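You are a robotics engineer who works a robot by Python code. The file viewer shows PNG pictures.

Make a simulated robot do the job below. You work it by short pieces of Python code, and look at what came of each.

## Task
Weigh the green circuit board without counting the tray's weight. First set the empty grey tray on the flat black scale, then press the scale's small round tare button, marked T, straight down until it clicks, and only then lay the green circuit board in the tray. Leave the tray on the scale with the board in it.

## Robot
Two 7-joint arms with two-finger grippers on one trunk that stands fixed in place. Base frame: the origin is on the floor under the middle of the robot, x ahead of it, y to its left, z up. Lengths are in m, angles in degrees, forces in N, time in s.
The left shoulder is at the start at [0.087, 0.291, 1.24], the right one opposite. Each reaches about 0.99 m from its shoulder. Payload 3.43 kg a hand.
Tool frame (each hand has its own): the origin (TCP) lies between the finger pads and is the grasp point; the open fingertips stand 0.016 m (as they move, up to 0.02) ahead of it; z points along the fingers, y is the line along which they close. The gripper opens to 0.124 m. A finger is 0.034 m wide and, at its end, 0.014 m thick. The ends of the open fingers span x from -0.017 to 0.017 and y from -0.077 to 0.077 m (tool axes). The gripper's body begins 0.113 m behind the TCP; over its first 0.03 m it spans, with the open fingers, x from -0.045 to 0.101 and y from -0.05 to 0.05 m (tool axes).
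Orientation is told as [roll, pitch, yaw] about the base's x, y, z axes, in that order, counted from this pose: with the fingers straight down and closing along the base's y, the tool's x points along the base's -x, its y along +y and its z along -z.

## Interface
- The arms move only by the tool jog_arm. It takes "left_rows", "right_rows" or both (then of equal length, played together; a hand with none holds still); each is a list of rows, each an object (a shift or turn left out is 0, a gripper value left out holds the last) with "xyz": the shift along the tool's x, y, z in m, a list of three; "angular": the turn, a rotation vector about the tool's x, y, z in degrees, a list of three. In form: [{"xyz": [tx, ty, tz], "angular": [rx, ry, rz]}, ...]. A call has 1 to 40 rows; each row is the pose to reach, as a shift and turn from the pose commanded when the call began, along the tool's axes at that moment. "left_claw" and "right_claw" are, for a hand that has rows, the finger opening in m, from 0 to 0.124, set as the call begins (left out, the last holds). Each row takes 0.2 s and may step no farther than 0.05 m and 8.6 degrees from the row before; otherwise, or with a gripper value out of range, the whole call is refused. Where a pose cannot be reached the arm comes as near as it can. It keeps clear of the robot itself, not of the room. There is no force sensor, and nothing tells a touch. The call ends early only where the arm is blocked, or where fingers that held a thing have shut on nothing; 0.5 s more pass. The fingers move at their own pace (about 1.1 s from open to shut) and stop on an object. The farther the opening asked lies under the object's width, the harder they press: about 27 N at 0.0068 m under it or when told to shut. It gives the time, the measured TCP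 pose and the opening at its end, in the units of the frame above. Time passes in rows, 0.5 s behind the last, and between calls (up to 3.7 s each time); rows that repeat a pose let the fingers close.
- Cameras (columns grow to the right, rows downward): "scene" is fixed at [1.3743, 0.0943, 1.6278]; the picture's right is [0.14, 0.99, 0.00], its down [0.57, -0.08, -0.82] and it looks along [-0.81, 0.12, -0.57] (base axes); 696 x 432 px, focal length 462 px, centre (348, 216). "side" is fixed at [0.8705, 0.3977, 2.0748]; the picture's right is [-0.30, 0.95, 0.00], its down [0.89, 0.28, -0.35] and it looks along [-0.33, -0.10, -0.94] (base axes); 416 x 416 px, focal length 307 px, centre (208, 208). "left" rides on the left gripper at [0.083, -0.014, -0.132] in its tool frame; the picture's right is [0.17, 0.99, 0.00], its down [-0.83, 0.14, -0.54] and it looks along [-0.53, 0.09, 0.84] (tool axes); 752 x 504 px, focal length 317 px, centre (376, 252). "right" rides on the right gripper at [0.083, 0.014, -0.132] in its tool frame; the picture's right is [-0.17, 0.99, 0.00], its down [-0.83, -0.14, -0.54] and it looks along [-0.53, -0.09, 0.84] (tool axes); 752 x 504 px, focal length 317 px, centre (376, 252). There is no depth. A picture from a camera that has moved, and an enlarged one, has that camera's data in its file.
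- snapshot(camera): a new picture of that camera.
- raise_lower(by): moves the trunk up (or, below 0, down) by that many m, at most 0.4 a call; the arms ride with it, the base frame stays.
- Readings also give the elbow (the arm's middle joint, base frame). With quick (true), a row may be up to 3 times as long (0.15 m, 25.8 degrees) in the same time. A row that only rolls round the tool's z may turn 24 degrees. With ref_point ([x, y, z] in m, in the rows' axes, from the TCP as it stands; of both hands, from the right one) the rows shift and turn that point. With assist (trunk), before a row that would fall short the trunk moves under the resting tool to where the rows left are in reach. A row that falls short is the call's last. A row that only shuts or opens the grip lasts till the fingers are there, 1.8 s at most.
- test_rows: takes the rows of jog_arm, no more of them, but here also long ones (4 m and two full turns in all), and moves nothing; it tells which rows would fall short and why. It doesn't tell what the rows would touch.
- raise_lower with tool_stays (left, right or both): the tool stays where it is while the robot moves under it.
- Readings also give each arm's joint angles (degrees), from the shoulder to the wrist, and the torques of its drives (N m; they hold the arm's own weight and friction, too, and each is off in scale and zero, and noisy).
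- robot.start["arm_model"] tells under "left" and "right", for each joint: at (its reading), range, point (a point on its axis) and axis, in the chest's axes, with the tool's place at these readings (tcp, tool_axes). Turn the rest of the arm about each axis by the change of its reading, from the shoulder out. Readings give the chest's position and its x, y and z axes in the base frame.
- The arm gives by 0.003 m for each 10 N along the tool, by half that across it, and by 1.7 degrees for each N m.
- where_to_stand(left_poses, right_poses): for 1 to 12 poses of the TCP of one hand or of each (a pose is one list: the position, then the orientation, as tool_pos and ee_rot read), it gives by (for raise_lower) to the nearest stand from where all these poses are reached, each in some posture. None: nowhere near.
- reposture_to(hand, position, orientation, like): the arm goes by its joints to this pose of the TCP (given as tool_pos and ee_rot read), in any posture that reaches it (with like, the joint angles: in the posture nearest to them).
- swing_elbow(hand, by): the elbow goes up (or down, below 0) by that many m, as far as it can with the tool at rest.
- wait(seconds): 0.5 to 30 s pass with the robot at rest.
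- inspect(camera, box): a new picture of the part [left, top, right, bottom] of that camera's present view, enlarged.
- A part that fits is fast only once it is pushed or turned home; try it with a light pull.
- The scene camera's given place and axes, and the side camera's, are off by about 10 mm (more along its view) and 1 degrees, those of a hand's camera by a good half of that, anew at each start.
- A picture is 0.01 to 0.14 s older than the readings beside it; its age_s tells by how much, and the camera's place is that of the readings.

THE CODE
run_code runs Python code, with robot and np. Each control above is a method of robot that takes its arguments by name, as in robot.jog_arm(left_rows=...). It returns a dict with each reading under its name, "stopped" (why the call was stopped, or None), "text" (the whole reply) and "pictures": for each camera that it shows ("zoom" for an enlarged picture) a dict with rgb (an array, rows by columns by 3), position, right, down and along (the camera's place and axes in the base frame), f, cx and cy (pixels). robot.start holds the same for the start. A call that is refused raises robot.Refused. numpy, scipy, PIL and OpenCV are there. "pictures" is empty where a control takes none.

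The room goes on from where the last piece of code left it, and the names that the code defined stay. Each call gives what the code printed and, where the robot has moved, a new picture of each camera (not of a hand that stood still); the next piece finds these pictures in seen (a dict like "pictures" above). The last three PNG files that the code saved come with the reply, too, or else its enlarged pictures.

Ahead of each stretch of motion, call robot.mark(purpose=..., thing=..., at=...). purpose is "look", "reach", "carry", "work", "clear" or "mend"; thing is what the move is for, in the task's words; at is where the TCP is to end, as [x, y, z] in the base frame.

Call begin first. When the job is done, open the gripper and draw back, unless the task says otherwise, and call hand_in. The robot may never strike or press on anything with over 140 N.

Request:
begin()

```text
The code runs in /workdir/runs/start0.
time: 0.0
left_tool_pos: [0.4205, 0.5856, 1.2222]
left_ee_rot: [0.0, 0.0, 0.0]
left_width: 0.1242
left_joint angles: [28.5, 136.7, 5.5, 98.0, -83.3, 46.4, 104.3]
left_joint torques: [9.33, 16.31, 7.36, -7.17, 0.02, 0.04, 0.13]
left_elbow: [0.1309, 0.5532, 1.5209]
right_tool_pos: [0.4021, -0.3711, 1.1722]
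right_ee_rot: [-0.1, 0.0, 0.1]
right_width: 0.124
right_joint angles: [19.0, 133.8, 38.4, 128.6, -73.1, 44.5, 155.5]
right_joint torques: [9.79, 10.98, 6.39, -5.77, 0.02, 0.06, -0.03]
right_elbow: [0.1709, -0.5545, 1.51]
trunk travel left (down, up): [-0.396, 0.195]
chest position: [0.0696, -0.0005, 1.2491]
chest axes: [[0.8566, 0.0003, -0.5159], [-0.0004, 1.0, 0.0], [0.5159, 0.0002, 0.8566]]
at 0 s; pictures: scene, right, left, side
```

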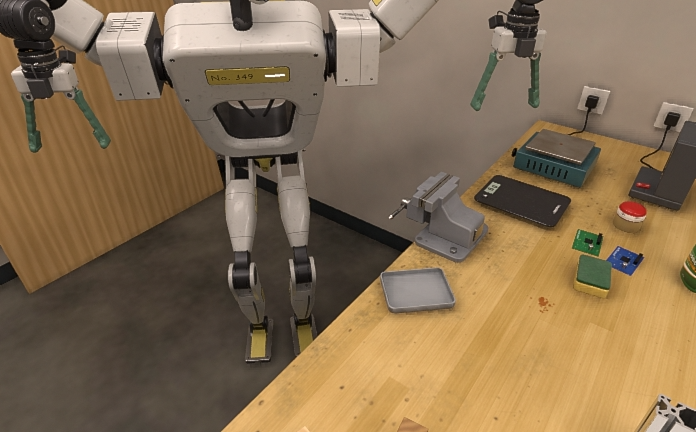

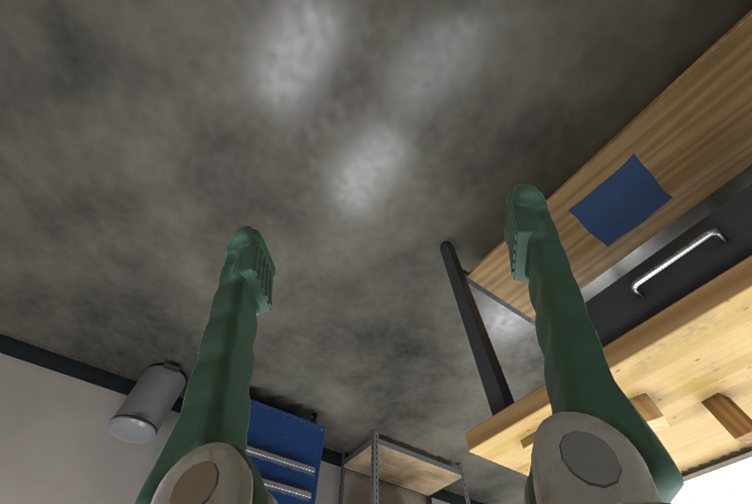

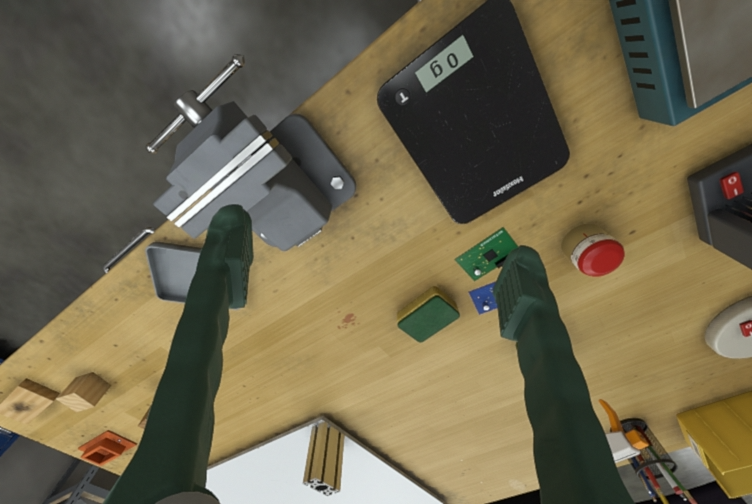

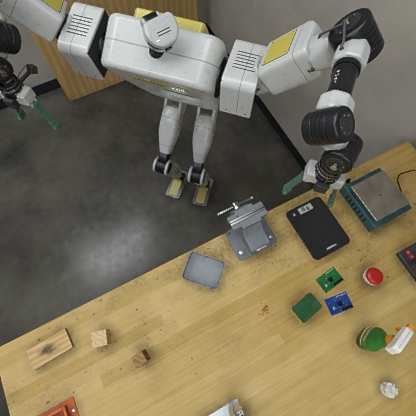

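```python
from PIL import Image
print(robot.start.keys())
print(robot.start['arm_model'])
for k,p in robot.start['pictures'].items():
    print(k,{a:(np.round(b,4).tolist() if a!='rgb' else b.shape) for a,b in p.items()})
Z={}
def zoom(cam,box,name):
    r=robot.inspect(camera=cam,box=box)
    p=r['pictures']['zoom']; Z[name]=p
    Image.fromarray(p['rgb']).save(name+'.png')
    print(name,p['rgb'].shape,p['f'],p['cx'],p['cy'])
    return p
zoom('scene',[360,240,480,330],'s_tray')
zoom('scene',[460,160,660,310],'s_scale')
zoom('left',[360,0,600,240],'l_scale')
```

```text
dict_keys(['stopped', 'text', 'time', 'left_tool_pos', 'left_ee_rot', 'left_width', 'left_joint angles', 'left_joint torques', 'left_elbow', 'right_tool_pos', 'right_ee_rot', 'right_width', 'right_joint angles', 'right_joint torques', 'right_elbow', 'trunk travel left (down, up)', 'chest position', 'chest axes', 'pictures', 'arm_model'])
{'left': {'at': [28.52, 136.74, 5.5, 97.97, -83.33, 46.38, 104.34], 'range': [[-66.0, 170.0], [-23.0, 147.0], [-147.0, 147.0], [2.0, 144.0], [-84.0, 84.0], [-115.0, 115.0], [-172.0, 172.0]], 'point': [[0.02, 0.216, 0.0], [0.02, 0.291, 0.0], [-0.0201, 0.3701, 0.0739], [-0.0867, 0.5524, 0.2634], [0.1488, 0.5287, 0.4068], [0.1898, 0.585, 0.3667], [0.2182, 0.585, 0.3196]], 'axis': [[0.0, -1.0, 0.0], [0.8787, 0.0, 0.4774], [0.3477, -0.6853, -0.6399], [0.4099, 0.7249, -0.5536], [0.2273, -0.669, -0.7077], [-0.8298, 0.2473, -0.5003], [-0.5162, 0.0008, 0.8565]], 'slides': [False, False, False, False, False, False, False], 'tcp': [0.3162, 0.5848, 0.1569], 'tool_axes': [[-0.8565, -0.0004, -0.5162], [0.0, 1.0, -0.0009], [0.5162, -0.0008, -0.8565]]}, 'right': {'at': [19.03, 133.82, 38.39, 128.58, -73.09, 44.49, 155.5], 'range': [[-66.0, 170.0], [-23.0, 147.0], [-147.0, 147.0], [2.0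, 144.0], [-84.0, 84.0], [-115.0, 115.0], [-172.0, 172.0]], 'point': [[0.02, -0.2161, 0.0], [0.02, -0.291, 0.0], [-0.0061, -0.3743, 0.0756], [-0.0478, -0.5548, 0.2737], [0.125, -0.3482, 0.3375], [0.1984, -0.3715, 0.3148], [0.2268, -0.3715, 0.2677]], 'axis': [[0.0, -1.0, 0.0], [-0.9454, 0.0, -0.326], [-0.2257, -0.7215, 0.6546], [-0.7715, 0.5427, 0.3321], [0.1945, -0.2959, 0.9352], [0.3553, 0.9099, 0.214], [0.516, 0.0, -0.8566]], 'slides': [False, False, False, False, False, False, False], 'tcp': [0.3248, -0.3715, 0.1049], 'tool_axes': [[-0.8566, 0.0001, -0.516], [0.0, 1.0, 0.0001], [0.516, 0.0, -0.8566]]}}
scene {'position': [1.3743, 0.0943, 1.6278], 'right': [0.1403, 0.9901, 0.0], 'down': [0.5669, -0.0803, -0.8199], 'along': [-0.8117, 0.115, -0.5726], 'f': 462.1, 'cx': 348.0, 'cy': 216.0, 'age_s': 0.092, 'rgb': (432, 696, 3)}
right {'position': [0.3183, -0.357, 1.3056], 'right': [0.1652, 0.9862, -0.0011], 'down': [0.8313, -0.1387, 0.5384], 'along': [0.5308, -0.0898, -0.8427], 'f': 317.3, 'cx': 376.0, 'cy': 252.0, 'age_s': 0.063, 'rgb': (504, 752, 3)}
left {'position': [0.3372, 0.5719, 1.355], 'right': [-0.1664, 0.986, -0.0009], 'down': [0.8305, 0.1407, 0.539], 'along': [0.5316, 0.0889, -0.8424], 'f': 317.3, 'cx': 376.0, 'cy': 252.0, 'age_s': 0.09, 'rgb': (504, 752, 3)}
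side {'position': [0.8705, 0.3977, 2.0748], 'right': [-0.2978, 0.9546, 0.0], 'down': [0.8946, 0.2791, -0.349], 'along': [-0.3332, -0.104, -0.9371], 'f': 306.8, 'cx': 208.0, 'cy': 208.0, 'age_s': 0.067, 'rgb': (416, 416, 3)}
s_tray (432, 696, 3) 2218.2 2.4 -115.2
s_scale (432, 696, 3) 1330.9 -262.6 161.3
l_scale (504, 752, 3) 666.3 157.6 529.2
at 0 s; pictures: s_tray.png, s_scale.png, l_scale.png
```

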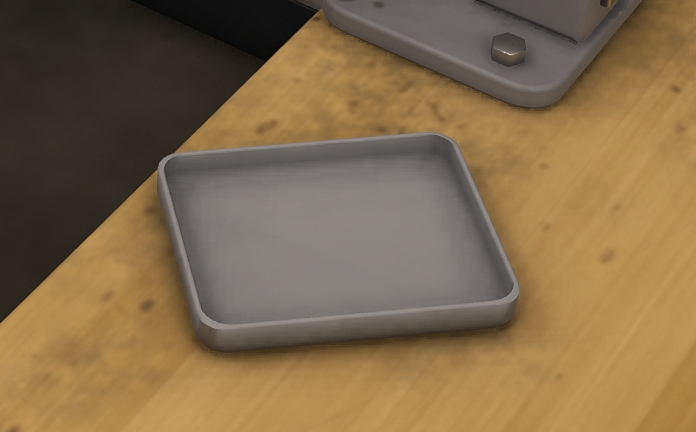

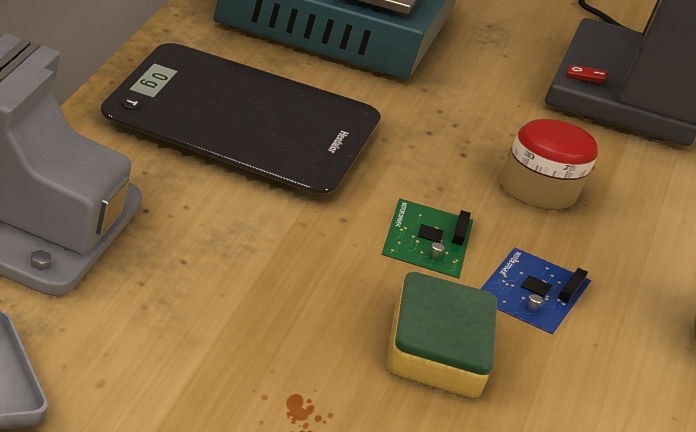

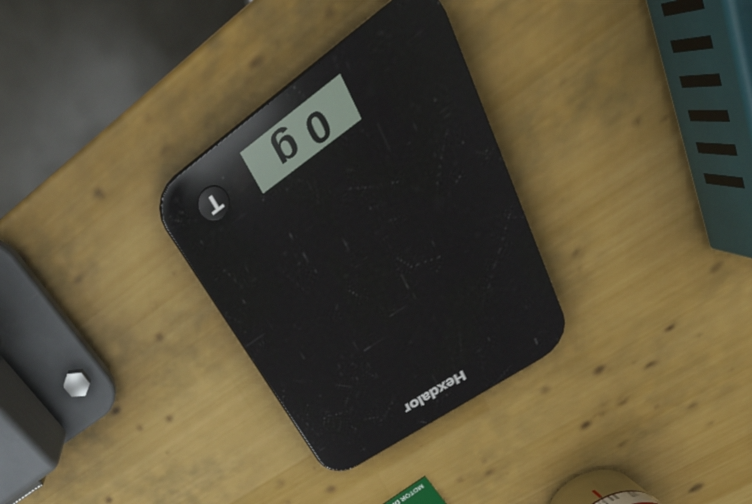

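```python
zoom('left',[430,200,560,330],'l_pcb')
zoom('scene',[560,215,660,285],'s_pcb')
zoom('side',[275,185,375,325],'d_scale')
```

```text
l_pcb (504, 752, 3) 1230.1 -85.4 201.6
s_pcb (432, 696, 3) 2852.0 -1268.9 6.2
d_scale (416, 416, 3) 911.7 -139.7 68.3
at 0 s; pictures: l_pcb.png, s_pcb.png, d_scale.png
```

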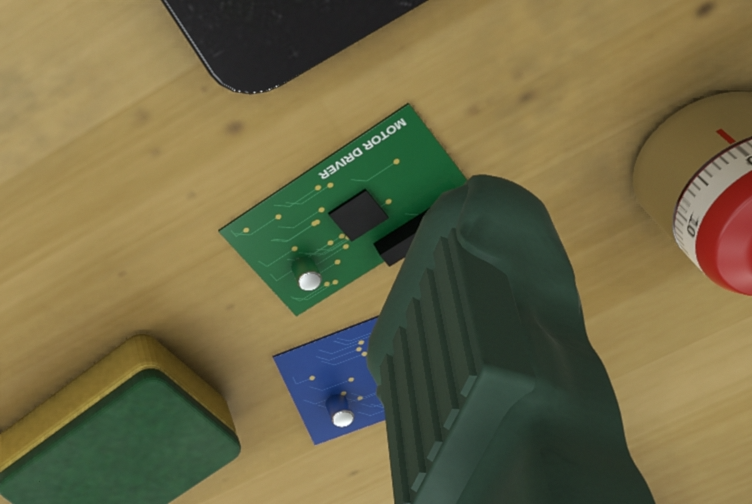

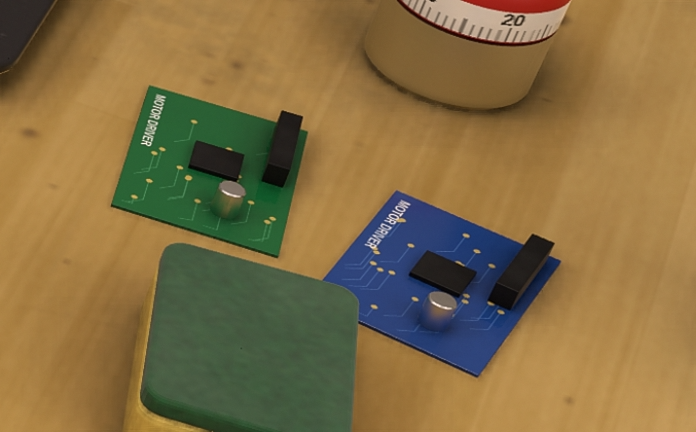

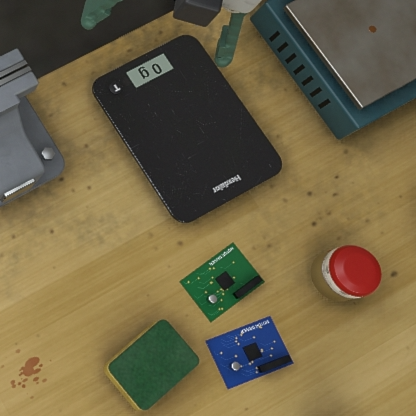

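```python
zoom('left',[120,220,240,320],'l_tray')
zoom('side',[170,235,240,305],'d_tray')
zoom('scene',[465,165,581,237],'s_scale2')
```

```text
l_tray (504, 752, 3) 1599.1 1363.8 161.3
d_tray (416, 416, 3) 1823.4 225.8 -160.5
s_scale2 (432, 696, 3) 2772.8 -702.0 306.0
at 0 s; pictures: l_tray.png, d_tray.png, s_scale2.png
```

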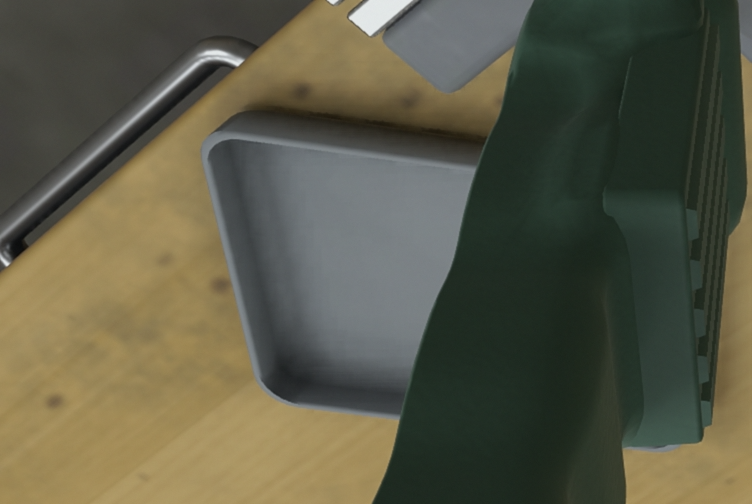

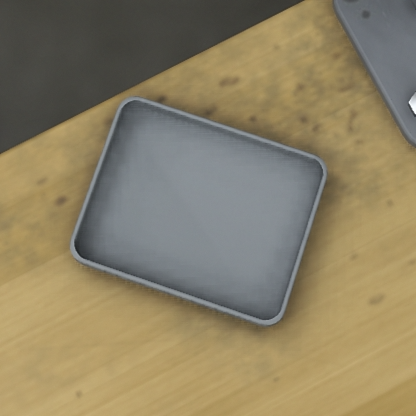

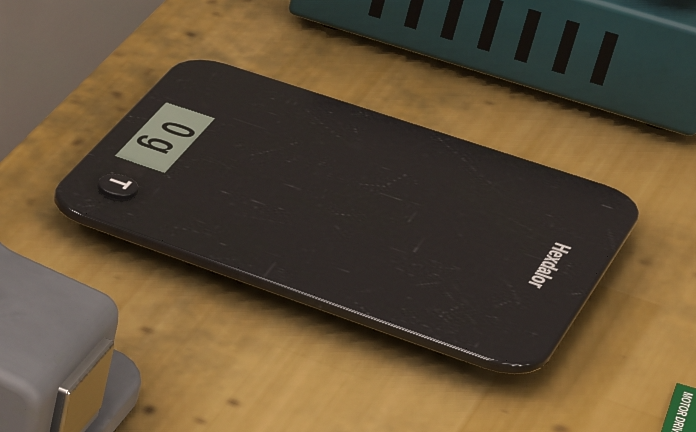

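```python
def ray(p,uv):
    d=np.array(p['along'])+np.array(p['right'])*(uv[0]-p['cx'])/p['f']+np.array(p['down'])*(uv[1]-p['cy'])/p['f']
    return np.array(p['position']),d/np.linalg.norm(d)
def tri(obs):
    A=np.zeros((3,3));b=np.zeros(3);R=[]
    for n,uv in obs:
        o,d=ray(Z[n],uv);M=np.eye(3)-np.outer(d,d);A+=M;b+=M@o;R.append((M,o))
    x=np.linalg.solve(A,b)
    return x,[round(np.linalg.norm(M@(x-o))*1000,1) for M,o in R]
def onz(n,uv,z):
    o,d=ray(Z[n] if isinstance(n,str) else n,uv);return o+d*(z-o[2])/d[2]
def proj(p,x):
    v=np.array(x)-np.array(p['position']);z=v@np.array(p['along'])
    return np.array([p['cx']+p['f']*(v@np.array(p['right']))/z,p['cy']+p['f']*(v@np.array(p['down']))/z])
for k,p in robot.start['pictures'].items(): Z[k+'0']=p
P={'T':[('l_scale',(213,204)),('s_scale2',(118,183)),('d_scale',(116,89))],
'disp1':[('l_scale',(240,153)),('s_scale2',(116,156)),('d_scale',(126,72))],
'disp2':[('l_scale',(341,73.5)),('s_scale2',(166,102)),('d_scale',(164,53))],
'disp3':[('l_scale',(362,118)),('s_scale2',(215,118)),('d_scale',(174,70))],
'disp4':[('l_scale',(263,193)),('s_scale2',(166,173)),('d_scale',(136,88))],
'g1':[('l_pcb',(219,231)),('s_pcb',(111,205)),('d_scale',(179.5,281))],
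'g2':[('l_pcb',(409,104)),('s_pcb',(150,86)),('d_scale',(233,242))],
'g4':[('l_pcb',(297,316)),('s_pcb',(278,255)),('d_scale',(211,321))],
'gcap':[('l_pcb',(310,281)),('s_pcb',(232,189)),('d_scale',(212,299))],
'bcap':[('l_pcb',(343,418)),('s_pcb',(441,301)),('d_scale',(235.5,367))],
'b4':[('l_pcb',(315,444)),('s_pcb',(478,374)),('d_scale',(226,389))],
'bolt':[('l_scale',(76,384)),('s_tray',(509,43))],
'tr1':[('l_tray',(205,145)),('s_tray',(450,136)),('d_tray',(322,162))],
'tr2':[('l_tray',(268,394)),('s_tray',(164,158)),('d_tray',(126,100))],
}
for k,o in P.items():
    x,e=tri(o);print(k,x.round(4),e, tri(o[:2])[0].round(4))
```

```text
T [0.3862 0.6056 0.9531] [np.float64(8.8), np.float64(7.2), np.float64(13.7)] [0.3779 0.6092 0.9561]
disp1 [0.3597 0.6145 0.9516] [np.float64(8.5), np.float64(6.4), np.float64(12.9)] [0.3522 0.6185 0.9538]
disp2 [0.3183 0.656  0.9532] [np.float64(8.9), np.float64(5.6), np.float64(13.0)] [0.3103 0.6599 0.9545]
disp3 [0.3356 0.6731 0.9522] [np.float64(9.9), np.float64(6.5), np.float64(14.6)] [0.3267 0.6769 0.9539]
disp4 [0.3766 0.6315 0.9509] [np.float64(8.8), np.float64(6.9), np.float64(13.6)] [0.3687 0.6355 0.9533]
g1 [0.6041 0.7383 0.9311] [np.float64(8.1), np.float64(6.4), np.float64(12.3)] [0.5971 0.7434 0.9327]
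g2 [0.5352 0.7937 0.9315] [np.float64(8.7), np.float64(6.8), np.float64(13.4)] [0.5278 0.799  0.933 ]
g4 [0.6407 0.7842 0.9317] [np.float64(8.3), np.float64(6.0), np.float64(12.5)] [0.6341 0.7898 0.9328]
gcap [0.6153 0.7775 0.9429] [np.float64(9.1), np.float64(6.9), np.float64(13.7)] [0.6077 0.7833 0.9445]
bcap [0.6854 0.8174 0.9425] [np.float64(9.1), np.float64(6.3), np.float64(13.3)] [0.678  0.8232 0.9437]
b4 [0.7123 0.8163 0.9315] [np.float64(9.7), np.float64(6.5), np.float64(14.2)] [0.7052 0.8232 0.9323]
bolt [0.5092 0.5162 0.8831] [np.float64(26.9), np.float64(26.9)] [0.5092 0.5162 0.8831]
tr1 [0.646  0.3651 0.9848] [np.float64(69.9), np.float64(38.2), np.float64(32.2)] [0.639  0.3503 0.985 ]
tr2 [0.6819 0.2789 0.994 ] [np.float64(30.8), np.float64(17.3), np.float64(19.9)] [0.6978 0.2795 0.9916]
at 0 s; pictures: none, as the robot has not moved
```

```python
zoom('scene',[450,40,566,120],'s_lf')
zoom('scene',[10,80,126,160],'s_rf')
zoom('side',[270,140,360,230],'d_lf')
```

```text
s_lf (432, 696, 3) 2495.5 -516.0 950.4
s_rf (432, 696, 3) 2495.5 1860.0 734.4
d_lf (416, 416, 3) 1418.2 -286.6 314.3
at 0 s; pictures: s_lf.png, s_rf.png, d_lf.png
```

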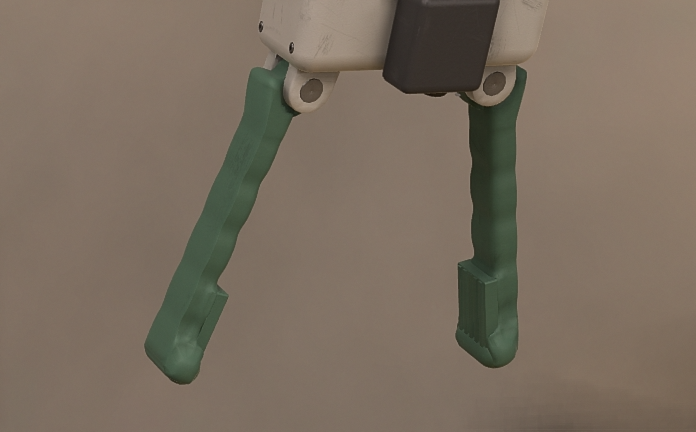

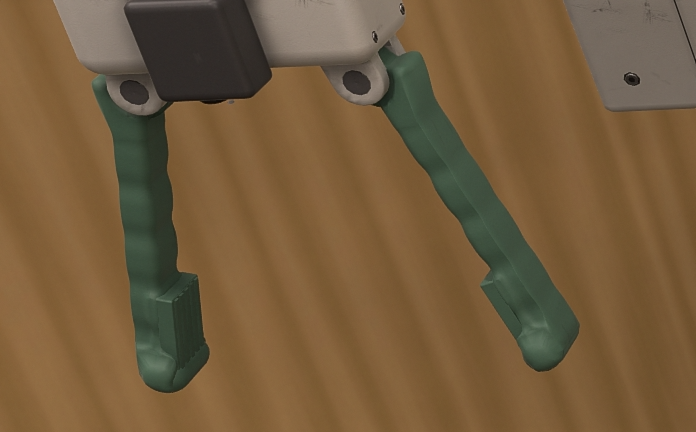

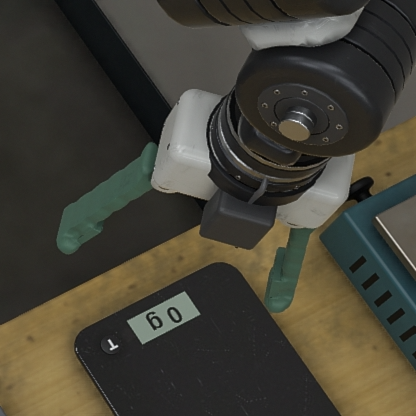

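```python
from scipy.optimize import least_squares
from scipy.spatial.transform import Rotation as Rot
L0=np.array(robot.start['left_tool_pos']);R0=np.array(robot.start['right_tool_pos'])
for n,c in [('s_lf',L0),('s_rf',R0),('d_lf',L0),('left0',L0)]:
    for s in(-1,1):
        print(n,s,[proj(Z[n],c+np.array([dx,s*0.0695,-0.009])).round() for dx in(-0.012,0.012)])
P['tr1']=[('l_tray',(208,141)),('s_tray',(165,158)),('d_tray',(126,101))]
P['tr2']=[('l_tray',(270,396)),('s_tray',(208,322)),('d_tray',(74,254))]
P['tr3']=[('s_tray',(449,138)),('d_tray',(322,164))]
P['tr4']=[('s_tray',(515,298)),('d_tray',(276,320))]
del P['bolt']
for k in ['tr1','tr2','tr3','tr4']: print(k,tri(P[k]))
zoom('left',[150,100,370,270],'l_vice')
zoom('scene',[385,165,505,270],'s_vice')
zoom('side',[210,190,285,265],'d_vice')
```

```text
s_lf -1 [array([142., 387.]), array([162., 409.])]
s_lf 1 [array([449., 370.]), array([474., 391.])]
s_rf -1 [array([199., 401.]), array([175., 429.])]
s_rf 1 [array([562., 379.]), array([545., 406.])]
d_lf -1 [array([ 88., 195.]), array([ 80., 227.])]
d_lf 1 [array([295., 252.]), array([289., 285.])]
left0 -1 [array([237., 200.]), array([240., 242.])]
left0 1 [array([511., 241.]), array([495., 278.])]
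tr1 (array([0.64853889, 0.26940199, 0.95122648]), [np.float64(5.4), np.float64(6.5), np.float64(8.3)])
tr2 (array([0.74871407, 0.26820626, 0.95144382]), [np.float64(4.6), np.float64(5.4), np.float64(6.5)])
tr3 (array([0.66125638, 0.39499448, 0.96788047]), [np.float64(1.9), np.float64(1.9)])
tr4 (array([0.75703783, 0.39425778, 0.96390884]), [np.float64(1.2), np.float64(1.2)])
l_vice (504, 752, 3) 940.7 719.9 450.6
s_vice (432, 696, 3) 1901.3 -51.1 209.8
d_vice (416, 416, 3) 1701.8 -11.1 99.8
at 0 s; pictures: l_vice.png, s_vice.png, d_vice.png
```

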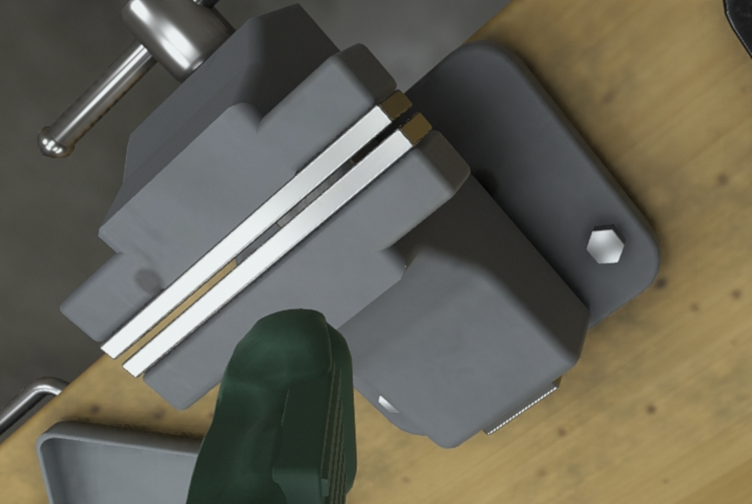

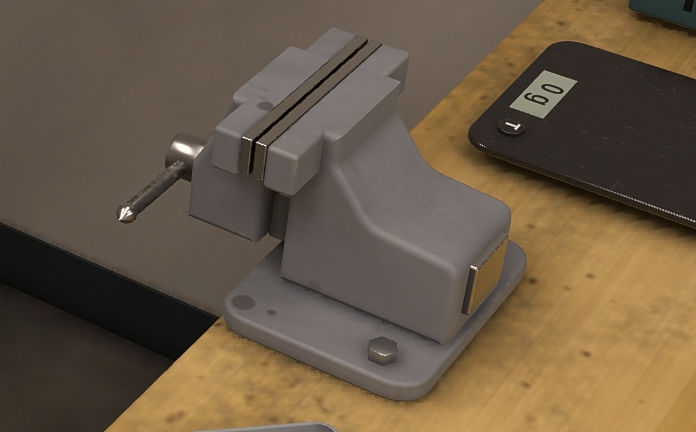

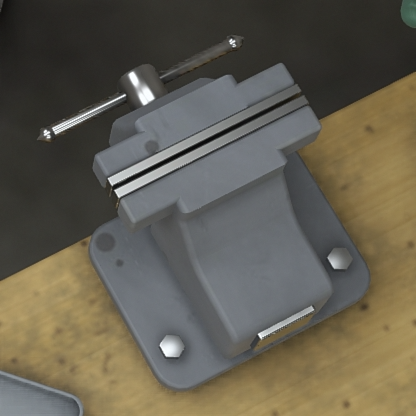

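```python
zoom('left',[160,190,330,320],'l_f1')
zoom('left',[440,230,610,360],'l_f2')
zoom('right',[180,150,600,350],'r_f')
```

```text
l_f1 (504, 752, 3) 1230.1 883.9 240.4
l_f2 (504, 752, 3) 1230.1 -201.7 85.3
r_f (504, 752, 3) 568.1 350.9 255.6
at 0 s; pictures: l_f1.png, l_f2.png, r_f.png
```

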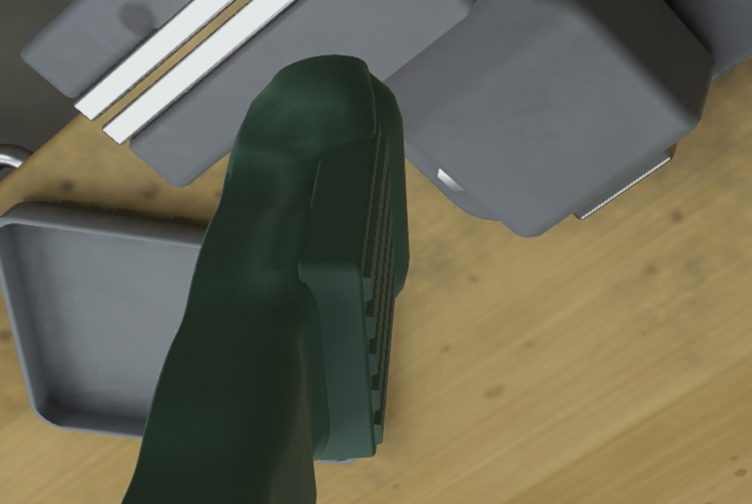

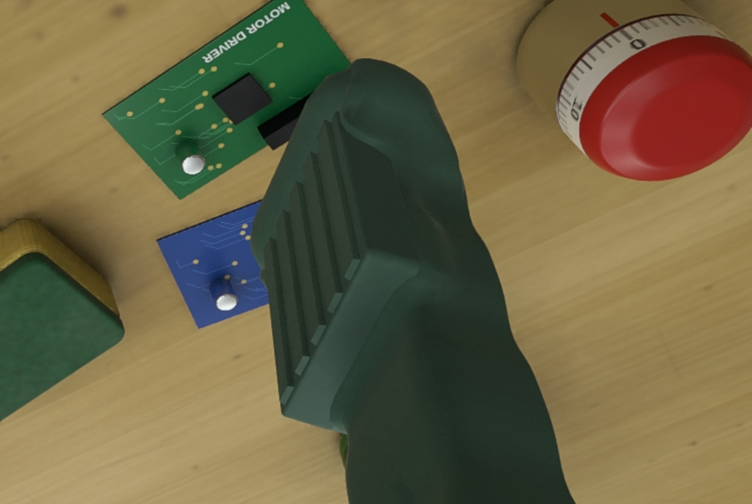

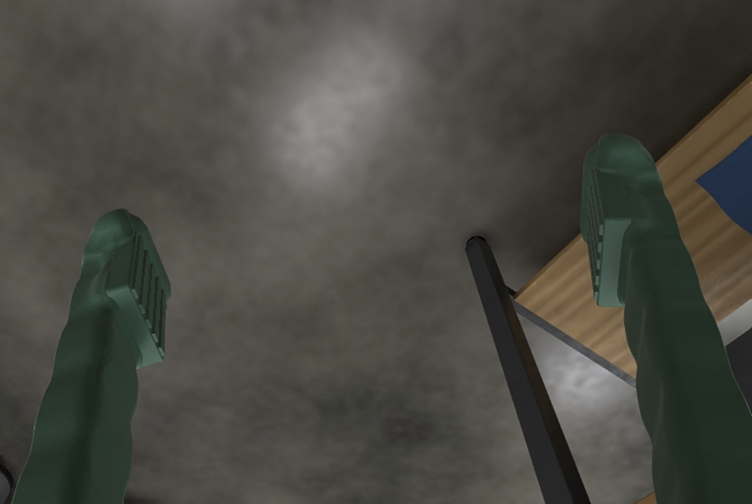

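```python
P['boltA']=[('s_vice',(382,346)),('d_vice',(171,346))]
P['boltB']=[('l_vice',(605,246)),('d_vice',(339,259))]
P['jaw1']=[('l_vice',(101,348)),('s_vice',(240,138)),('d_vice',(108,180))]
P['jaw2']=[('l_vice',(135,377)),('s_vice',(265,145)),('d_vice',(119,199))]
P['jaw3']=[('l_vice',(378,106)),('s_vice',(359,35)),('d_vice',(297,85))]
P['jaw4']=[('l_vice',(413,146)),('s_vice',(382,42)),('d_vice',(308,104))]
P['vspot']=[('l_vice',(148,280)),('s_vice',(265,106)),('d_vice',(152,147))]
camof=lambda n:{'s':'scene','d':'side','l':'left','r':'right'}[n[0]] if n[1]=='_' else n[:-1]
def toolR(rpy): return Rot.from_euler('xyz',rpy,degrees=True).as_matrix()@np.diag([-1,1,-1])
def corr(p,e):
    # e: 3 translation in camera axes, 3 rotation in camera axes
    C=np.array([p['right'],p['down'],p['along']]).T
    q=dict(p);q['position']=np.array(p['position'])+C@e[:3]
    C2=C@Rot.from_rotvec(e[3:6]).as_matrix()
    q['right'],q['down'],q['along']=C2.T
    return q
RL0=toolR(robot.start['left_ee_rot']);RR0=toolR(robot.start['right_ee_rot'])
pads=[('l_f1','L',1,-1,(362,264)),('l_f1','L',-1,-1,(374,456)),('l_f2','L',1,1,(366,252)),('l_f2','L',-1,1,(282,414)),
('r_f','R',1,-1,(126,286)),('r_f','R',-1,-1,(160,361)),('r_f','R',1,1,(605,221)),('r_f','R',-1,1,(599,305)),
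('s_lf','L',1,1,(459,263)),('s_lf','L',-1,1,(486,283)),('s_lf','L',-1,-1,(228,294)),
('s_rf','R',-1,-1,(170,299)),('s_rf','R',1,-1,(197,274)),('s_rf','R',-1,1,(481,285))]
tips=[('s_lf','L',-1,-1,(183,367)),('s_lf','L',-1,1,(498,350)),('s_rf','R',-1,-1,(159,373)),('s_rf','R',-1,1,(543,352)),('d_lf','L',-1,-1,(68,242)),('d_lf','L',-1,1,(278,300)),
('l_f1','L',1,-1,(320,110)),('l_f2','L',1,1,(385,108)),('r_f','R',1,-1,(113,232)),('r_f','R',1,1,(624,159))]
cams=['scene','side','left','right']
extra=[]
def BA(verbose=True):
    keys=list(P);X0=np.array([tri(P[k])[0] for k in keys])
    def res(v):
        E={c:v[6*i:6*i+6] for i,c in enumerate(cams)};a,b,c,ta,tb,tc=v[24:30];X=v[30:].reshape(-1,3);r=[]
        cache={}
        def C(n):
            if n not in cache: cache[n]=corr(Z[n],E[camof(n)])
            return cache[n]
        for c_ in cams:
            s=1 if c_ in('scene','side') else .6
            r+=list(E[c_][:3]/(s*np.array([.008,.008,.014])))+list(E[c_][3:]/np.radians(s*.8))
        for k,x in zip(keys,X):
            for n,uv in P[k]: r+=list((proj(C(n),x)-uv)/(3 if k[:2]=='tr' else 1.2))
        for n,h,sx,sy,uv in pads:
            x=(L0+RL0@[sx*a,sy*b,c]) if h=='L' else (R0+RR0@[sx*a,sy*b,c])
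            r+=list((proj(C(n),x)-uv)/(4 if n[0]=='l' else 2.5))
        for n,h,sx,sy,uv in tips:
            x=(L0+RL0@[sx*ta,sy*tb,tc]) if h=='L' else (R0+RR0@[sx*ta,sy*tb,tc])
            r+=list((proj(C(n),x)-uv)/(15 if n[0]=='l' else 5))
        r+=[(ta-.010)/.002,(tb-.0695)/.001,(tc-.009)/.001]
        D=dict(zip(keys,X))
        for f in extra: r+=list(np.atleast_1d(f(D)))
        return np.array(r)
    s=least_squares(res,np.r_[np.zeros(24),.013,.054,-.02,.01,.0695,.009,X0.ravel()],x_scale=.01,loss='soft_l1')
    v=s.x;E={c:v[6*i:6*i+6] for i,c in enumerate(cams)};X=dict(zip(keys,v[30:].reshape(-1,3)))
    if verbose:
        for c in cams: print(c,(E[c][:3]*1000).round(1),np.degrees(E[c][3:]).round(2))
        print(v[24:30].round(4),'rms',np.sqrt(np.mean(s.fun**2)),np.abs(s.fun).max())
        cov=np.linalg.inv(s.jac.T@s.jac);sd=np.sqrt(np.diag(cov))[30:].reshape(-1,3)
        for k,d in zip(X,sd): print(k,X[k].round(4),(d*1000).round(1))
    return E,X
extra.append(lambda D:np.array([D[k][2]-D['g1'][2] for k in('g2','g4','b4')]+[D[k][2]-D['disp1'][2] for k in('disp2','disp3','disp4')]+[D[k][2]-D['tr1'][2] for k in('tr2','tr3','tr4')]+[D[k][2]-D['jaw1'][2] for k in('jaw2','jaw3','jaw4')])/.0005)
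E,X=BA()
```

```text
scene [-7.1  8.7 11.5] [-0.42  0.16 -0.32]
side [ 3.3 -6.7 -4.3] [ 0.21  0.18 -0.45]
left [-2.8 -7.8  9.2] [0.48 0.07 0.32]
right [-3.   1.4  3.4] [-0.08 -0.1  -0.24]
[ 0.0121  0.0557 -0.0215  0.0113  0.0704  0.0088] rms 0.44281105974424695 1.631369466223991
T [0.3741 0.6075 0.9346] [1.6 1.  2.1]
disp1 [0.3477 0.6172 0.9319] [1.7 1.  2.1]
disp2 [0.3047 0.6596 0.9319] [1.8 1.2 2.2]
disp3 [0.3217 0.6767 0.9318] [1.8 1.2 2.2]
disp4 [0.3646 0.6344 0.9318] [1.7 1.1 2.1]
g1 [0.595  0.7414 0.9152] [1.7 1.2 2. ]
g2 [0.5255 0.7978 0.9151] [1.8 1.3 2. ]
g4 [0.6321 0.788  0.9153] [1.8 1.3 2. ]
gcap [0.6058 0.7814 0.9271] [1.8 1.2 2. ]
bcap [0.6762 0.8212 0.9268] [1.9 1.4 2.1]
b4 [0.7034 0.8212 0.9153] [2.  1.4 2.1]
tr1 [0.6393 0.2683 0.932 ] [1.7 1.5 2.4]
tr2 [0.7403 0.2671 0.932 ] [1.8 1.8 2.4]
tr3 [0.6421 0.4003 0.932 ] [2.5 2.  2.4]
tr4 [0.7424 0.3989 0.9319] [2.2 1.8 2.4]
boltA [0.5853 0.4477 0.936 ] [1.7 1.1 2.3]
boltB [0.4899 0.5428 0.9343] [1.5 0.9 2.4]
jaw1 [0.5178 0.3752 1.038 ] [1.2 0.9 1.7]
jaw2 [0.5278 0.3856 1.0382] [1.2 0.9 1.7]
jaw3 [0.4171 0.4754 1.038 ] [1.1 0.6 1.7]
jaw4 [0.4277 0.486  1.0381] [1.  0.6 1.7]
vspot [0.488  0.3964 1.0385] [1.1 0.8 1.8]
at 0 s; pictures: none, as the robot has not moved
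```

```python
import cv2
def CZ(n): return corr(Z[n],E[camof(n)])
def ortho(p,c,half,z,res=0.0004,grid=0.02):
    n=int(2*half/res)
    # picture right = +y, down = +x
    xs=c[0]-half+np.arange(n)*res; ys=c[1]-half+np.arange(n)*res
    XX,YY=np.meshgrid(xs,ys,indexing='ij')
    V=np.stack([XX,YY,np.full_like(XX,z)],-1)-np.array(p['position'])
    zz=V@np.array(p['along']);u=p['cx']+p['f']*(V@np.array(p['right']))/zz;v=p['cy']+p['f']*(V@np.array(p['down']))/zz
    im=cv2.remap(np.ascontiguousarray(p['rgb']),u.astype('f4'),v.astype('f4'),cv2.INTER_CUBIC)
    ov=im.copy()
    for g in np.arange(np.ceil(xs[0]/grid)*grid,xs[-1],grid):
        i=int(round((g-xs[0])/res));cv2.line(ov,(0,i),(n,i),(0,255,255),1);cv2.putText(im,'%.2f'%g,(0,i-2),0,.35,(255,255,255));cv2.putText(ov,'%.2f'%g,(0,i-2),0,.35,(255,255,255))
    for g in np.arange(np.ceil(ys[0]/grid)*grid,ys[-1],grid):
        i=int(round((g-ys[0])/res));cv2.line(ov,(i,0),(i,n),(0,255,255),1);cv2.putText(im,'%.2f'%g,(i+2,10),0,.35,(255,255,255));cv2.putText(ov,'%.2f'%g,(i+2,10),0,.35,(255,255,255))
    return cv2.addWeighted(im,.7,ov,.3,0)
Image.fromarray(np.hstack([ortho(CZ('s_tray'),(.69,.335),.1,.932),ortho(CZ('d_tray'),(.69,.335),.1,.932)])).save('o1.png')
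Image.fromarray(np.hstack([ortho(CZ('l_scale'),(.41,.71),.15,.9318,.0005),ortho(CZ('s_scale2'),(.41,.71),.15,.9318,.0005)])).save('o2.png')
Image.fromarray(np.hstack([ortho(CZ('d_scale'),(.63,.78),.15,.915,.0005),ortho(CZ('s_scale'),(.63,.78),.15,.915,.0005)])).save('o3.png')
```

```text
at 0 s; pictures: o1.png, o2.png, o3.png
```

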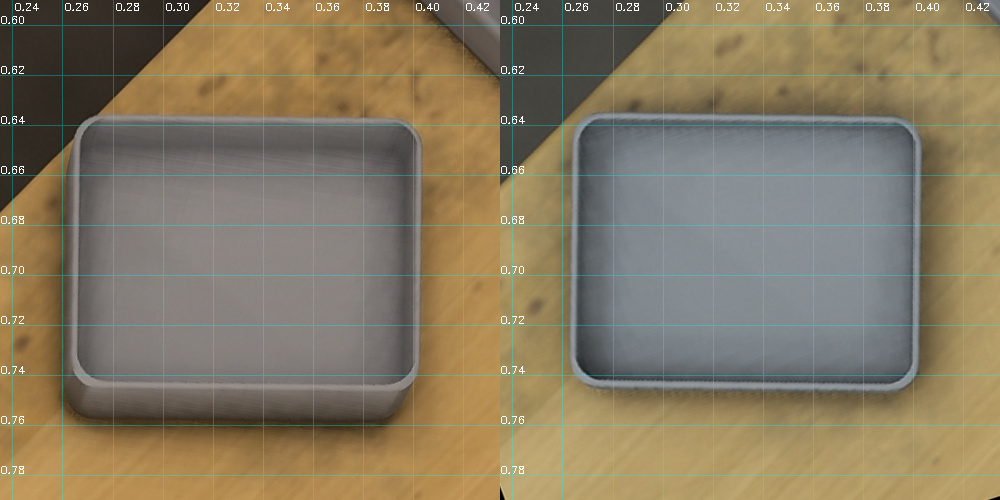

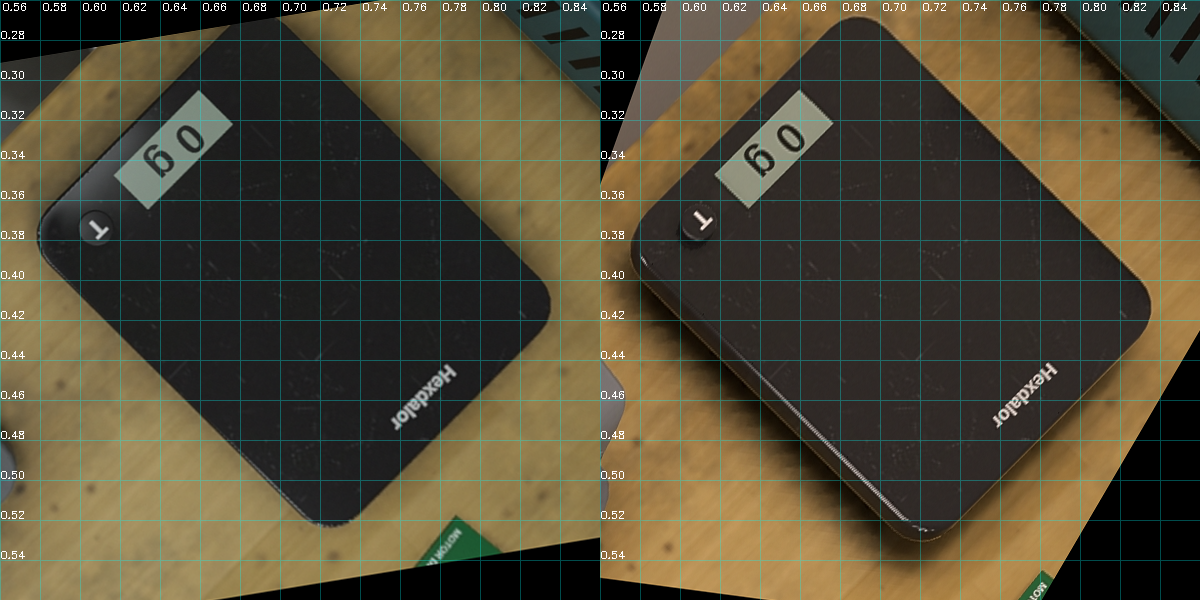

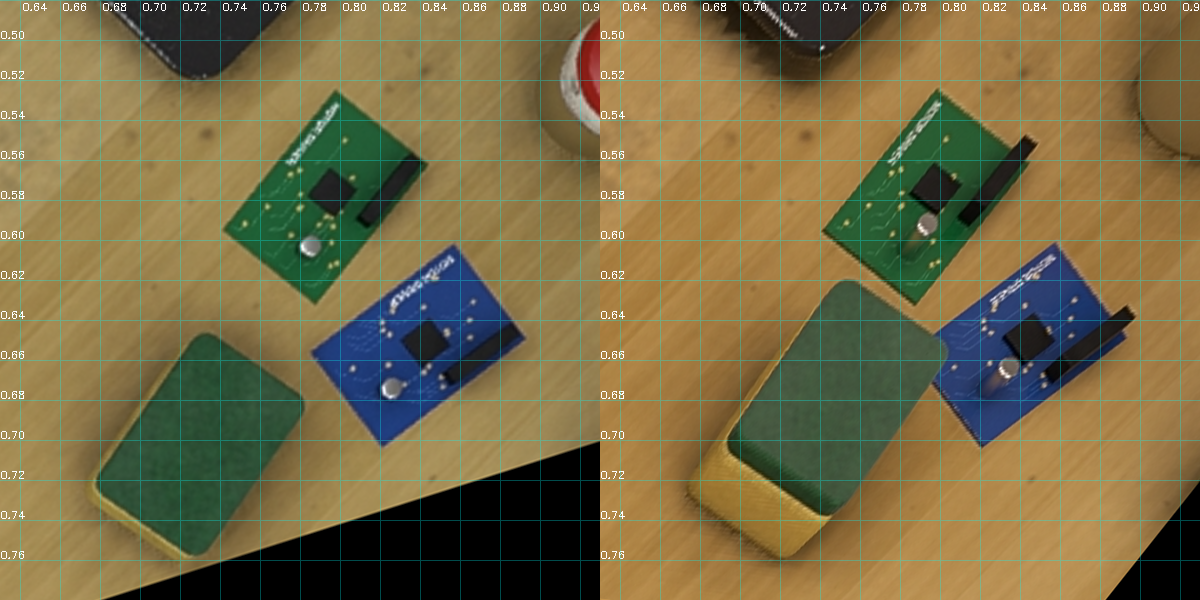

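```python
from scipy.spatial.transform import Slerp
from scipy.special import comb
cmd={'p':L0.copy(),'R':RL0.copy()}
def rows_of(poses,base=None):
    base=base or cmd
    return [{'xyz':(base['R'].T@(p-base['p'])).tolist(),'angular':Rot.from_matrix(base['R'].T@R).as_rotvec(degrees=True).tolist()} for p,R in poses]
def path(ctrl,rpy,vmax=.04,wmax=7.5,start=None,rot_span=(0,1),nmin=3,ramp=3):
    start=start or cmd
    C=np.array([start['p']]+[np.array(c,float) for c in ctrl]);m=len(C)-1
    t=np.linspace(0,1,400);B=sum(comb(m,i)*((1-t)**(m-i)*t**i)[:,None]*C[i] for i in range(m+1))
    s=np.r_[0,np.cumsum(np.linalg.norm(np.diff(B,axis=0),axis=1))];Lg=s[-1]
    R1=toolR(rpy) if np.shape(rpy)==(3,) else rpy
    sl=Slerp([0,1],Rot.from_matrix([start['R'],R1]))
    for n in range(nmin,80):
        k=np.arange(n)+.5;w=np.sin(np.pi/2*np.clip(np.minimum(k,n-k)/ramp,0,1));f=np.cumsum(w)/w.sum()
        ps=np.stack([np.interp(f*Lg,s,B[:,j]) for j in range(3)],1)
        g=np.clip((f-rot_span[0])/(rot_span[1]-rot_span[0]),0,1);Rs=sl(g)
        ang=np.degrees(Rot.from_matrix(start['R'].T@R1).magnitude())
        if np.diff(np.r_[0,f]).max()*Lg<=vmax and np.diff(np.r_[0,g]).max()*ang<=wmax: break
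    return list(zip(ps,Rs.as_matrix()))
def end(poses): return {'p':poses[-1][0].copy(),'R':poses[-1][1].copy()}
def show(r):
    for k in('stopped','time','left_tool_pos','left_ee_rot','left_width','left_joint angles','left_joint torques','left_elbow','chest position'): print(k,r.get(k))
def go(poses,claw=None):
    kw={} if claw is None else {'left_claw':claw}
    r=robot.jog_arm(left_rows=rows_of(poses),**kw)
    cmd.update(end(poses));show(r);print('cmd',cmd['p'].round(4))
    if r['stopped']: print(r['text'])
    return r
TR=np.array([.691,.3335])
p1=path([[.56,.45,1.22],[*TR,1.17],[*TR,.99]],[0,0,-90.8],rot_span=(0,.9))
print(len(p1));print(np.array([p for p,_ in p1]).round(3))
print(robot.test_rows(left_rows=rows_of(p1))['text'])
uv=lambda u,v:np.array([(u-v),(u+v)])/np.sqrt(2)
SC=uv(.802,.220);print(SC)
plan=[([*TR,1.0],-90.8),([*TR,.934],-90.8),([*TR,1.1],-90.8),([*SC,1.1],-45),([*SC,.95],-45),([*SC,1.0],-45),([.374,.6075,1.0],-45),([.374,.6075,.945],-45),([.374,.6075,1.0],-45),([.579,.793,1.0],-38.8),([.579,.793,.933],-38.8),([.579,.793,1.02],-38.8),([*SC,1.02],-45)]
print(robot.test_rows(left_rows=rows_of([(np.array(p),toolR([0,0,y])) for p,y in plan]))['text'])
```

```text
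16
[[0.427 0.579 1.222]
 [0.445 0.562 1.221]
 [0.47  0.538 1.219]
 [0.495 0.514 1.216]
 [0.521 0.49  1.21 ]
 [0.546 0.466 1.203]
 [0.571 0.443 1.194]
 [0.595 0.42  1.181]
 [0.619 0.399 1.165]
 [0.64  0.379 1.144]
 [0.659 0.363 1.119]
 [0.674 0.349 1.09 ]
 [0.684 0.34  1.058]
 [0.689 0.335 1.024]
 [0.691 0.334 0.999]
 [0.691 0.334 0.99 ]]
left hand would fall short: row 9, 10, 11, 12, 13, 14, 15, 16 (row 9: joint 2, 5 at its end (1 is at the shoulder); short by 0.024 m and 5.0 degrees; another posture of the arm reaches the last pose; with assist the robot looks for a place from which the rows are in reach)
[0.41153615 0.72266313]
left hand would fall short: row 1, 2, 3, 4 (row 1: joint 2, 5 at its end (1 is at the shoulder); short by 0.047 m and 10.0 degrees; another posture of the arm reaches the last pose; with assist the robot looks for a place from which the rows are in reach)
at 0 s; pictures: scene, side
```

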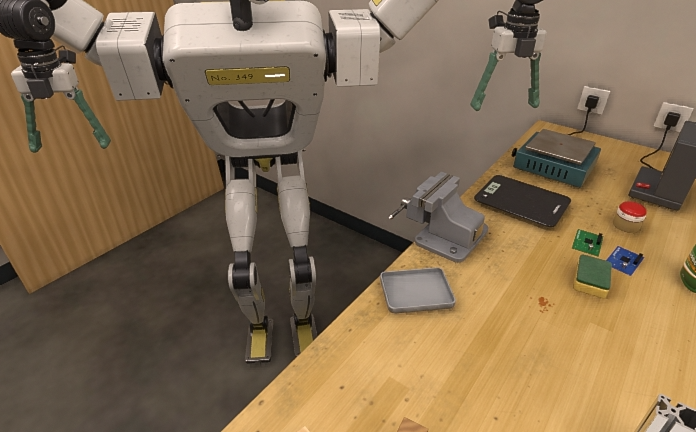

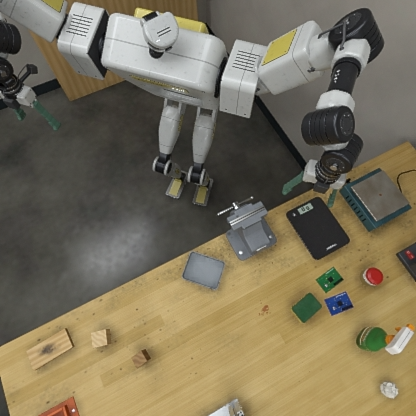

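```python
AM=robot.start['arm_model']['left']
chest={'p':np.array(robot.start['chest position']),'R':np.array(robot.start['chest axes']).T}
lo,hi=np.array(AM['range']).T
def fk(q,ch=None,allp=False):
    ch=ch or chest
    R=np.eye(3);t=np.zeros(3);pts=[]
    for i in range(7):
        a=np.array(AM['axis'][i]);a=a/np.linalg.norm(a);p=np.array(AM['point'][i])
        pts.append(ch['p']+ch['R']@(R@p+t))
        Ri=Rot.from_rotvec(a*np.radians(q[i]-AM['at'][i])).as_matrix()
        t=t+R@(p-Ri@p);R=R@Ri
    p=ch['p']+ch['R']@(R@np.array(AM['tcp'])+t);Rt=ch['R']@R@np.array(AM['tool_axes']).T
    return (p,Rt,np.array(pts)) if allp else (p,Rt)
print(fk(AM['at'],allp=True))
def ik(p,R,q0,w=1e-5,ch=None):
    def f(q):
        a,b=fk(q,ch);return np.r_[a-p,.3*Rot.from_matrix(R.T@b).as_rotvec(),w*(q-q0)]
    s=least_squares(f,np.clip(q0,lo+.1,hi-.1),bounds=(lo,hi));return s.x,np.linalg.norm(s.fun[:6])
rng=np.random.default_rng(0)
sol=[]
for i in range(40):
    q,e=ik(np.array([*TR,.99]),toolR([0,0,-90.8]),rng.uniform(lo,hi) if i else np.array(AM['at']))
    if e<.002: sol.append(q)
sol.sort(key=lambda q:np.abs(q-AM['at']).sum())
for q in sol: print(q.round(0),fk(q,allp=True)[2][3].round(3))
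print(robot.where_to_stand(left_poses=[[*map(float,p),0,0,y] for p,y in plan[:12]])['text'])
```

```text
(array([0.42116771, 0.58442624, 1.22037296]), array([[-9.9998532e-01, -8.6431000e-04,  3.0889000e-04],
       [-7.6019000e-04,  9.9999982e-01, -8.1644000e-04],
       [-3.0857000e-04, -7.7094000e-04, -9.9998548e-01]]), array([[0.0866456 , 0.215506  , 1.238782  ],
       [0.0866156 , 0.290506  , 1.238782  ],
       [0.09035931, 0.36960875, 1.32277233],
       [0.13099988, 0.55192667, 1.51945697],
       [0.40671872, 0.528326  , 1.52079896],
       [0.42112921, 0.58463028, 1.4652974 ],
       [0.42115776, 0.58462938, 1.41029998]]))
[ 137.   27. -111.   65.  -84.   19.   35.] [0.431 0.441 1.328]
[ 137.   27. -111.   65.  -84.   19.   35.] [0.431 0.441 1.328]
[ 137.   27. -111.   65.  -84.   19.   35.] [0.431 0.441 1.328]
[ 137.   27. -111.   65.  -84.   19.   35.] [0.431 0.441 1.328]
[ 152.   19. -147.   75.  -52.   39.   53.] [0.416 0.402 1.407]
[153. -11. 147.  76.  47.  41. 114.] [0.425 0.235 1.416]
[153. -11. 147.  76.  47.  41. 114.] [0.425 0.235 1.416]
[136. -20. 109.  65.  84.  19. 135.] [0.449 0.191 1.328]
[136. -20. 109.  65.  84.  19. 135.] [0.449 0.191 1.328]
by: -0.1
at 0 s; pictures: scene, side
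```

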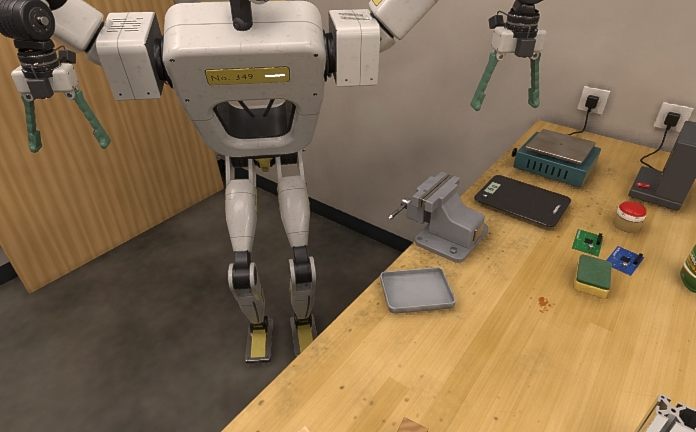

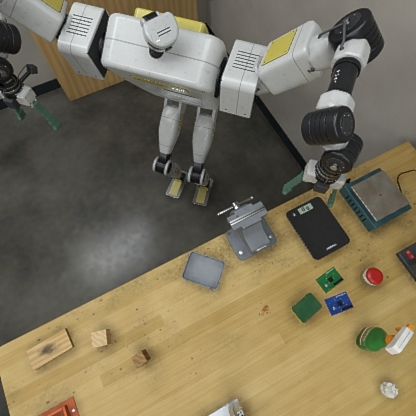

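```python
def leanR(yaw,t): return toolR([0,0,yaw])@Rot.from_rotvec([0,-t,0],degrees=True).as_matrix()
print(leanR(-90,15).round(2))
q0=np.array(AM['at'])
for t in(0,5,10,15,20):
    for z in(.934,1.0,1.06,1.1):
        q,e=ik(np.array([*TR,z]),leanR(-90.8,t),np.array([-30,140,60,65,-80,20,35.]));print(t,z,q.round(0),round(e,4))
for t in (0,15):
  for p,y in plan[3:]:
    q,e=ik(np.array(p),leanR(y,t),np.array([-10,130,40,65,-70,30,60.]));print(t,np.round(p,3),q.round(0),round(e,4))
for z in(1.0,1.05,1.1,1.13):
    q,e=ik(np.array([*TR,z]),leanR(-90.8,0),np.array([140,25,-120,68,-75,25,40.]));print(z,q.round(0),round(e,4))
for s in np.linspace(0,1,9): print(fk(q0+(q-q0)*s)[0].round(3))
```

```text
[[-0.    1.    0.  ]
 [ 0.97  0.   -0.26]
 [-0.26  0.   -0.97]]
0 0.934 [-52. 147.  81.  70. -84.   7.  36.] 0.0156
0 1.0 [-43. 147.  74.  73. -84.  15.  38.] 0.0204
0 1.06 [-35. 147.  69.  74. -84.  21.  39.] 0.0289
0 1.1 [-29. 147.  66.  75. -84.  25.  39.] 0.0367
5 0.934 [-54. 147.  83.  66. -84.  10.  32.] 0.0065
5 1.0 [-44. 147.  75.  68. -84.  18.  35.] 0.0108
5 1.06 [-36. 147.  70.  71. -84.  24.  36.] 0.0192
5 1.1 [-30. 147.  67.  72. -84.  28.  36.] 0.0269
10 0.934 [-51. 147.  74.  64. -78.  20.  32.] 0.0
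10 1.0 [-45. 147.  76.  64. -84.  22.  31.] 0.0028
10 1.06 [-37. 147.  70.  66. -84.  28.  32.] 0.0108
10 1.1 [-32. 147.  67.  68. -84.  32.  33.] 0.0184
15 0.934 [-47. 146.  66.  66. -69.  29.  34.] 0.0
15 1.0 [-41. 146.  66.  65. -75.  32.  32.] 0.0
15 1.06 [-38. 147.  71.  62. -84.  32.  29.] 0.0038
15 1.1 [-33. 147.  67.  63. -84.  36.  30.] 0.0112
20 0.934 [-48. 144.  67.  65. -67.  32.  32.] 0.0
20 1.0 [-42. 144.  67.  64. -73.  36.  31.] 0.0
20 1.06 [-36. 147.  66.  61. -79.  40.  28.] 0.0
20 1.1 [-34. 147.  67.  59. -84.  40.  26.] 0.0053
0 [0.412 0.723 1.1  ] [ 24. 120.  -1.  84. -84.  30.  42.] 0.0
0 [0.412 0.723 0.95 ] [ 13. 100.  12.  86. -84.  10.  44.] 0.0
0 [0.412 0.723 1.   ] [ 20. 106.   4.  87. -84.  16.  45.] 0.0
0 [0.374 0.608 1.   ] [ 35. 117. -15. 117. -68.  19.  71.] 0.0
0 [0.374 0.608 0.945] [ 28. 115. -18. 117. -60.  14.  72.] 0.0
0 [0.374 0.608 1.   ] [ 35. 117. -15. 117. -68.  19.  71.] 0.0
0 [0.579 0.793 1.   ] [-35. 137.   1.  34. -48.  66.  56.] 0.0
0 [0.579 0.793 0.933] [-43. 134.  10.  33. -46.  60.  56.] 0.0
0 [0.579 0.793 1.02 ] [-33. 138.  -1.  34. -47.  69.  56.] 0.0
0 [0.412 0.723 1.02 ] [ 22. 109.   3.  86. -84.  19.  44.] 0.0
15 [0.412 0.723 1.1  ] [ 38. 112.  -9.  80. -84.  34.  36.] 0.0
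15 [0.412 0.723 0.95 ] [ 33. 112. -30.  89. -50.  32.  49.] 0.0
15 [0.412 0.723 1.   ] [ 38. 113. -27.  88. -60.  34.  46.] 0.0
15 [0.374 0.608 1.   ] [ 46. 125. -39. 117. -41.  27.  68.] 0.0
15 [0.374 0.608 0.945] [ 38. 123. -42. 117. -32.  22.  68.] 0.0
15 [0.374 0.608 1.   ] [ 46. 125. -39. 117. -41.  27.  68.] 0.0
15 [0.579 0.793 1.   ] [-31. 127.  13.  36. -48.  64.  50.] 0.0
15 [0.579 0.793 0.933] [-40. 124.  22.  36. -45.  58.  51.] 0.0
15 [0.579 0.793 1.02 ] [-29. 128.  10.  36. -49.  66.  50.] 0.0
15 [0.412 0.723 1.02 ] [ 39. 113. -24.  87. -65.  34.  44.] 0.0
1.0 [ 143.   26. -121.   67.  -78.   26.   38.] 0.0
1.05 [ 147.   24. -122.   65.  -82.   30.   35.] 0.0
1.1 [ 152.   21. -127.   61.  -84.   37.   32.] 0.0
1.13 [ 156.   18. -132.   59.  -84.   43.   30.] 0.0
[0.421 0.584 1.22 ]
[0.383 0.645 1.161]
[0.384 0.644 1.07 ]
[0.424 0.587 0.99 ]
[0.484 0.498 0.945]
[0.54  0.408 0.938]
[0.59  0.344 0.962]
[0.641 0.321 1.019]
[0.691 0.333 1.13 ]
at 0 s; pictures: none, as the robot has not moved
```

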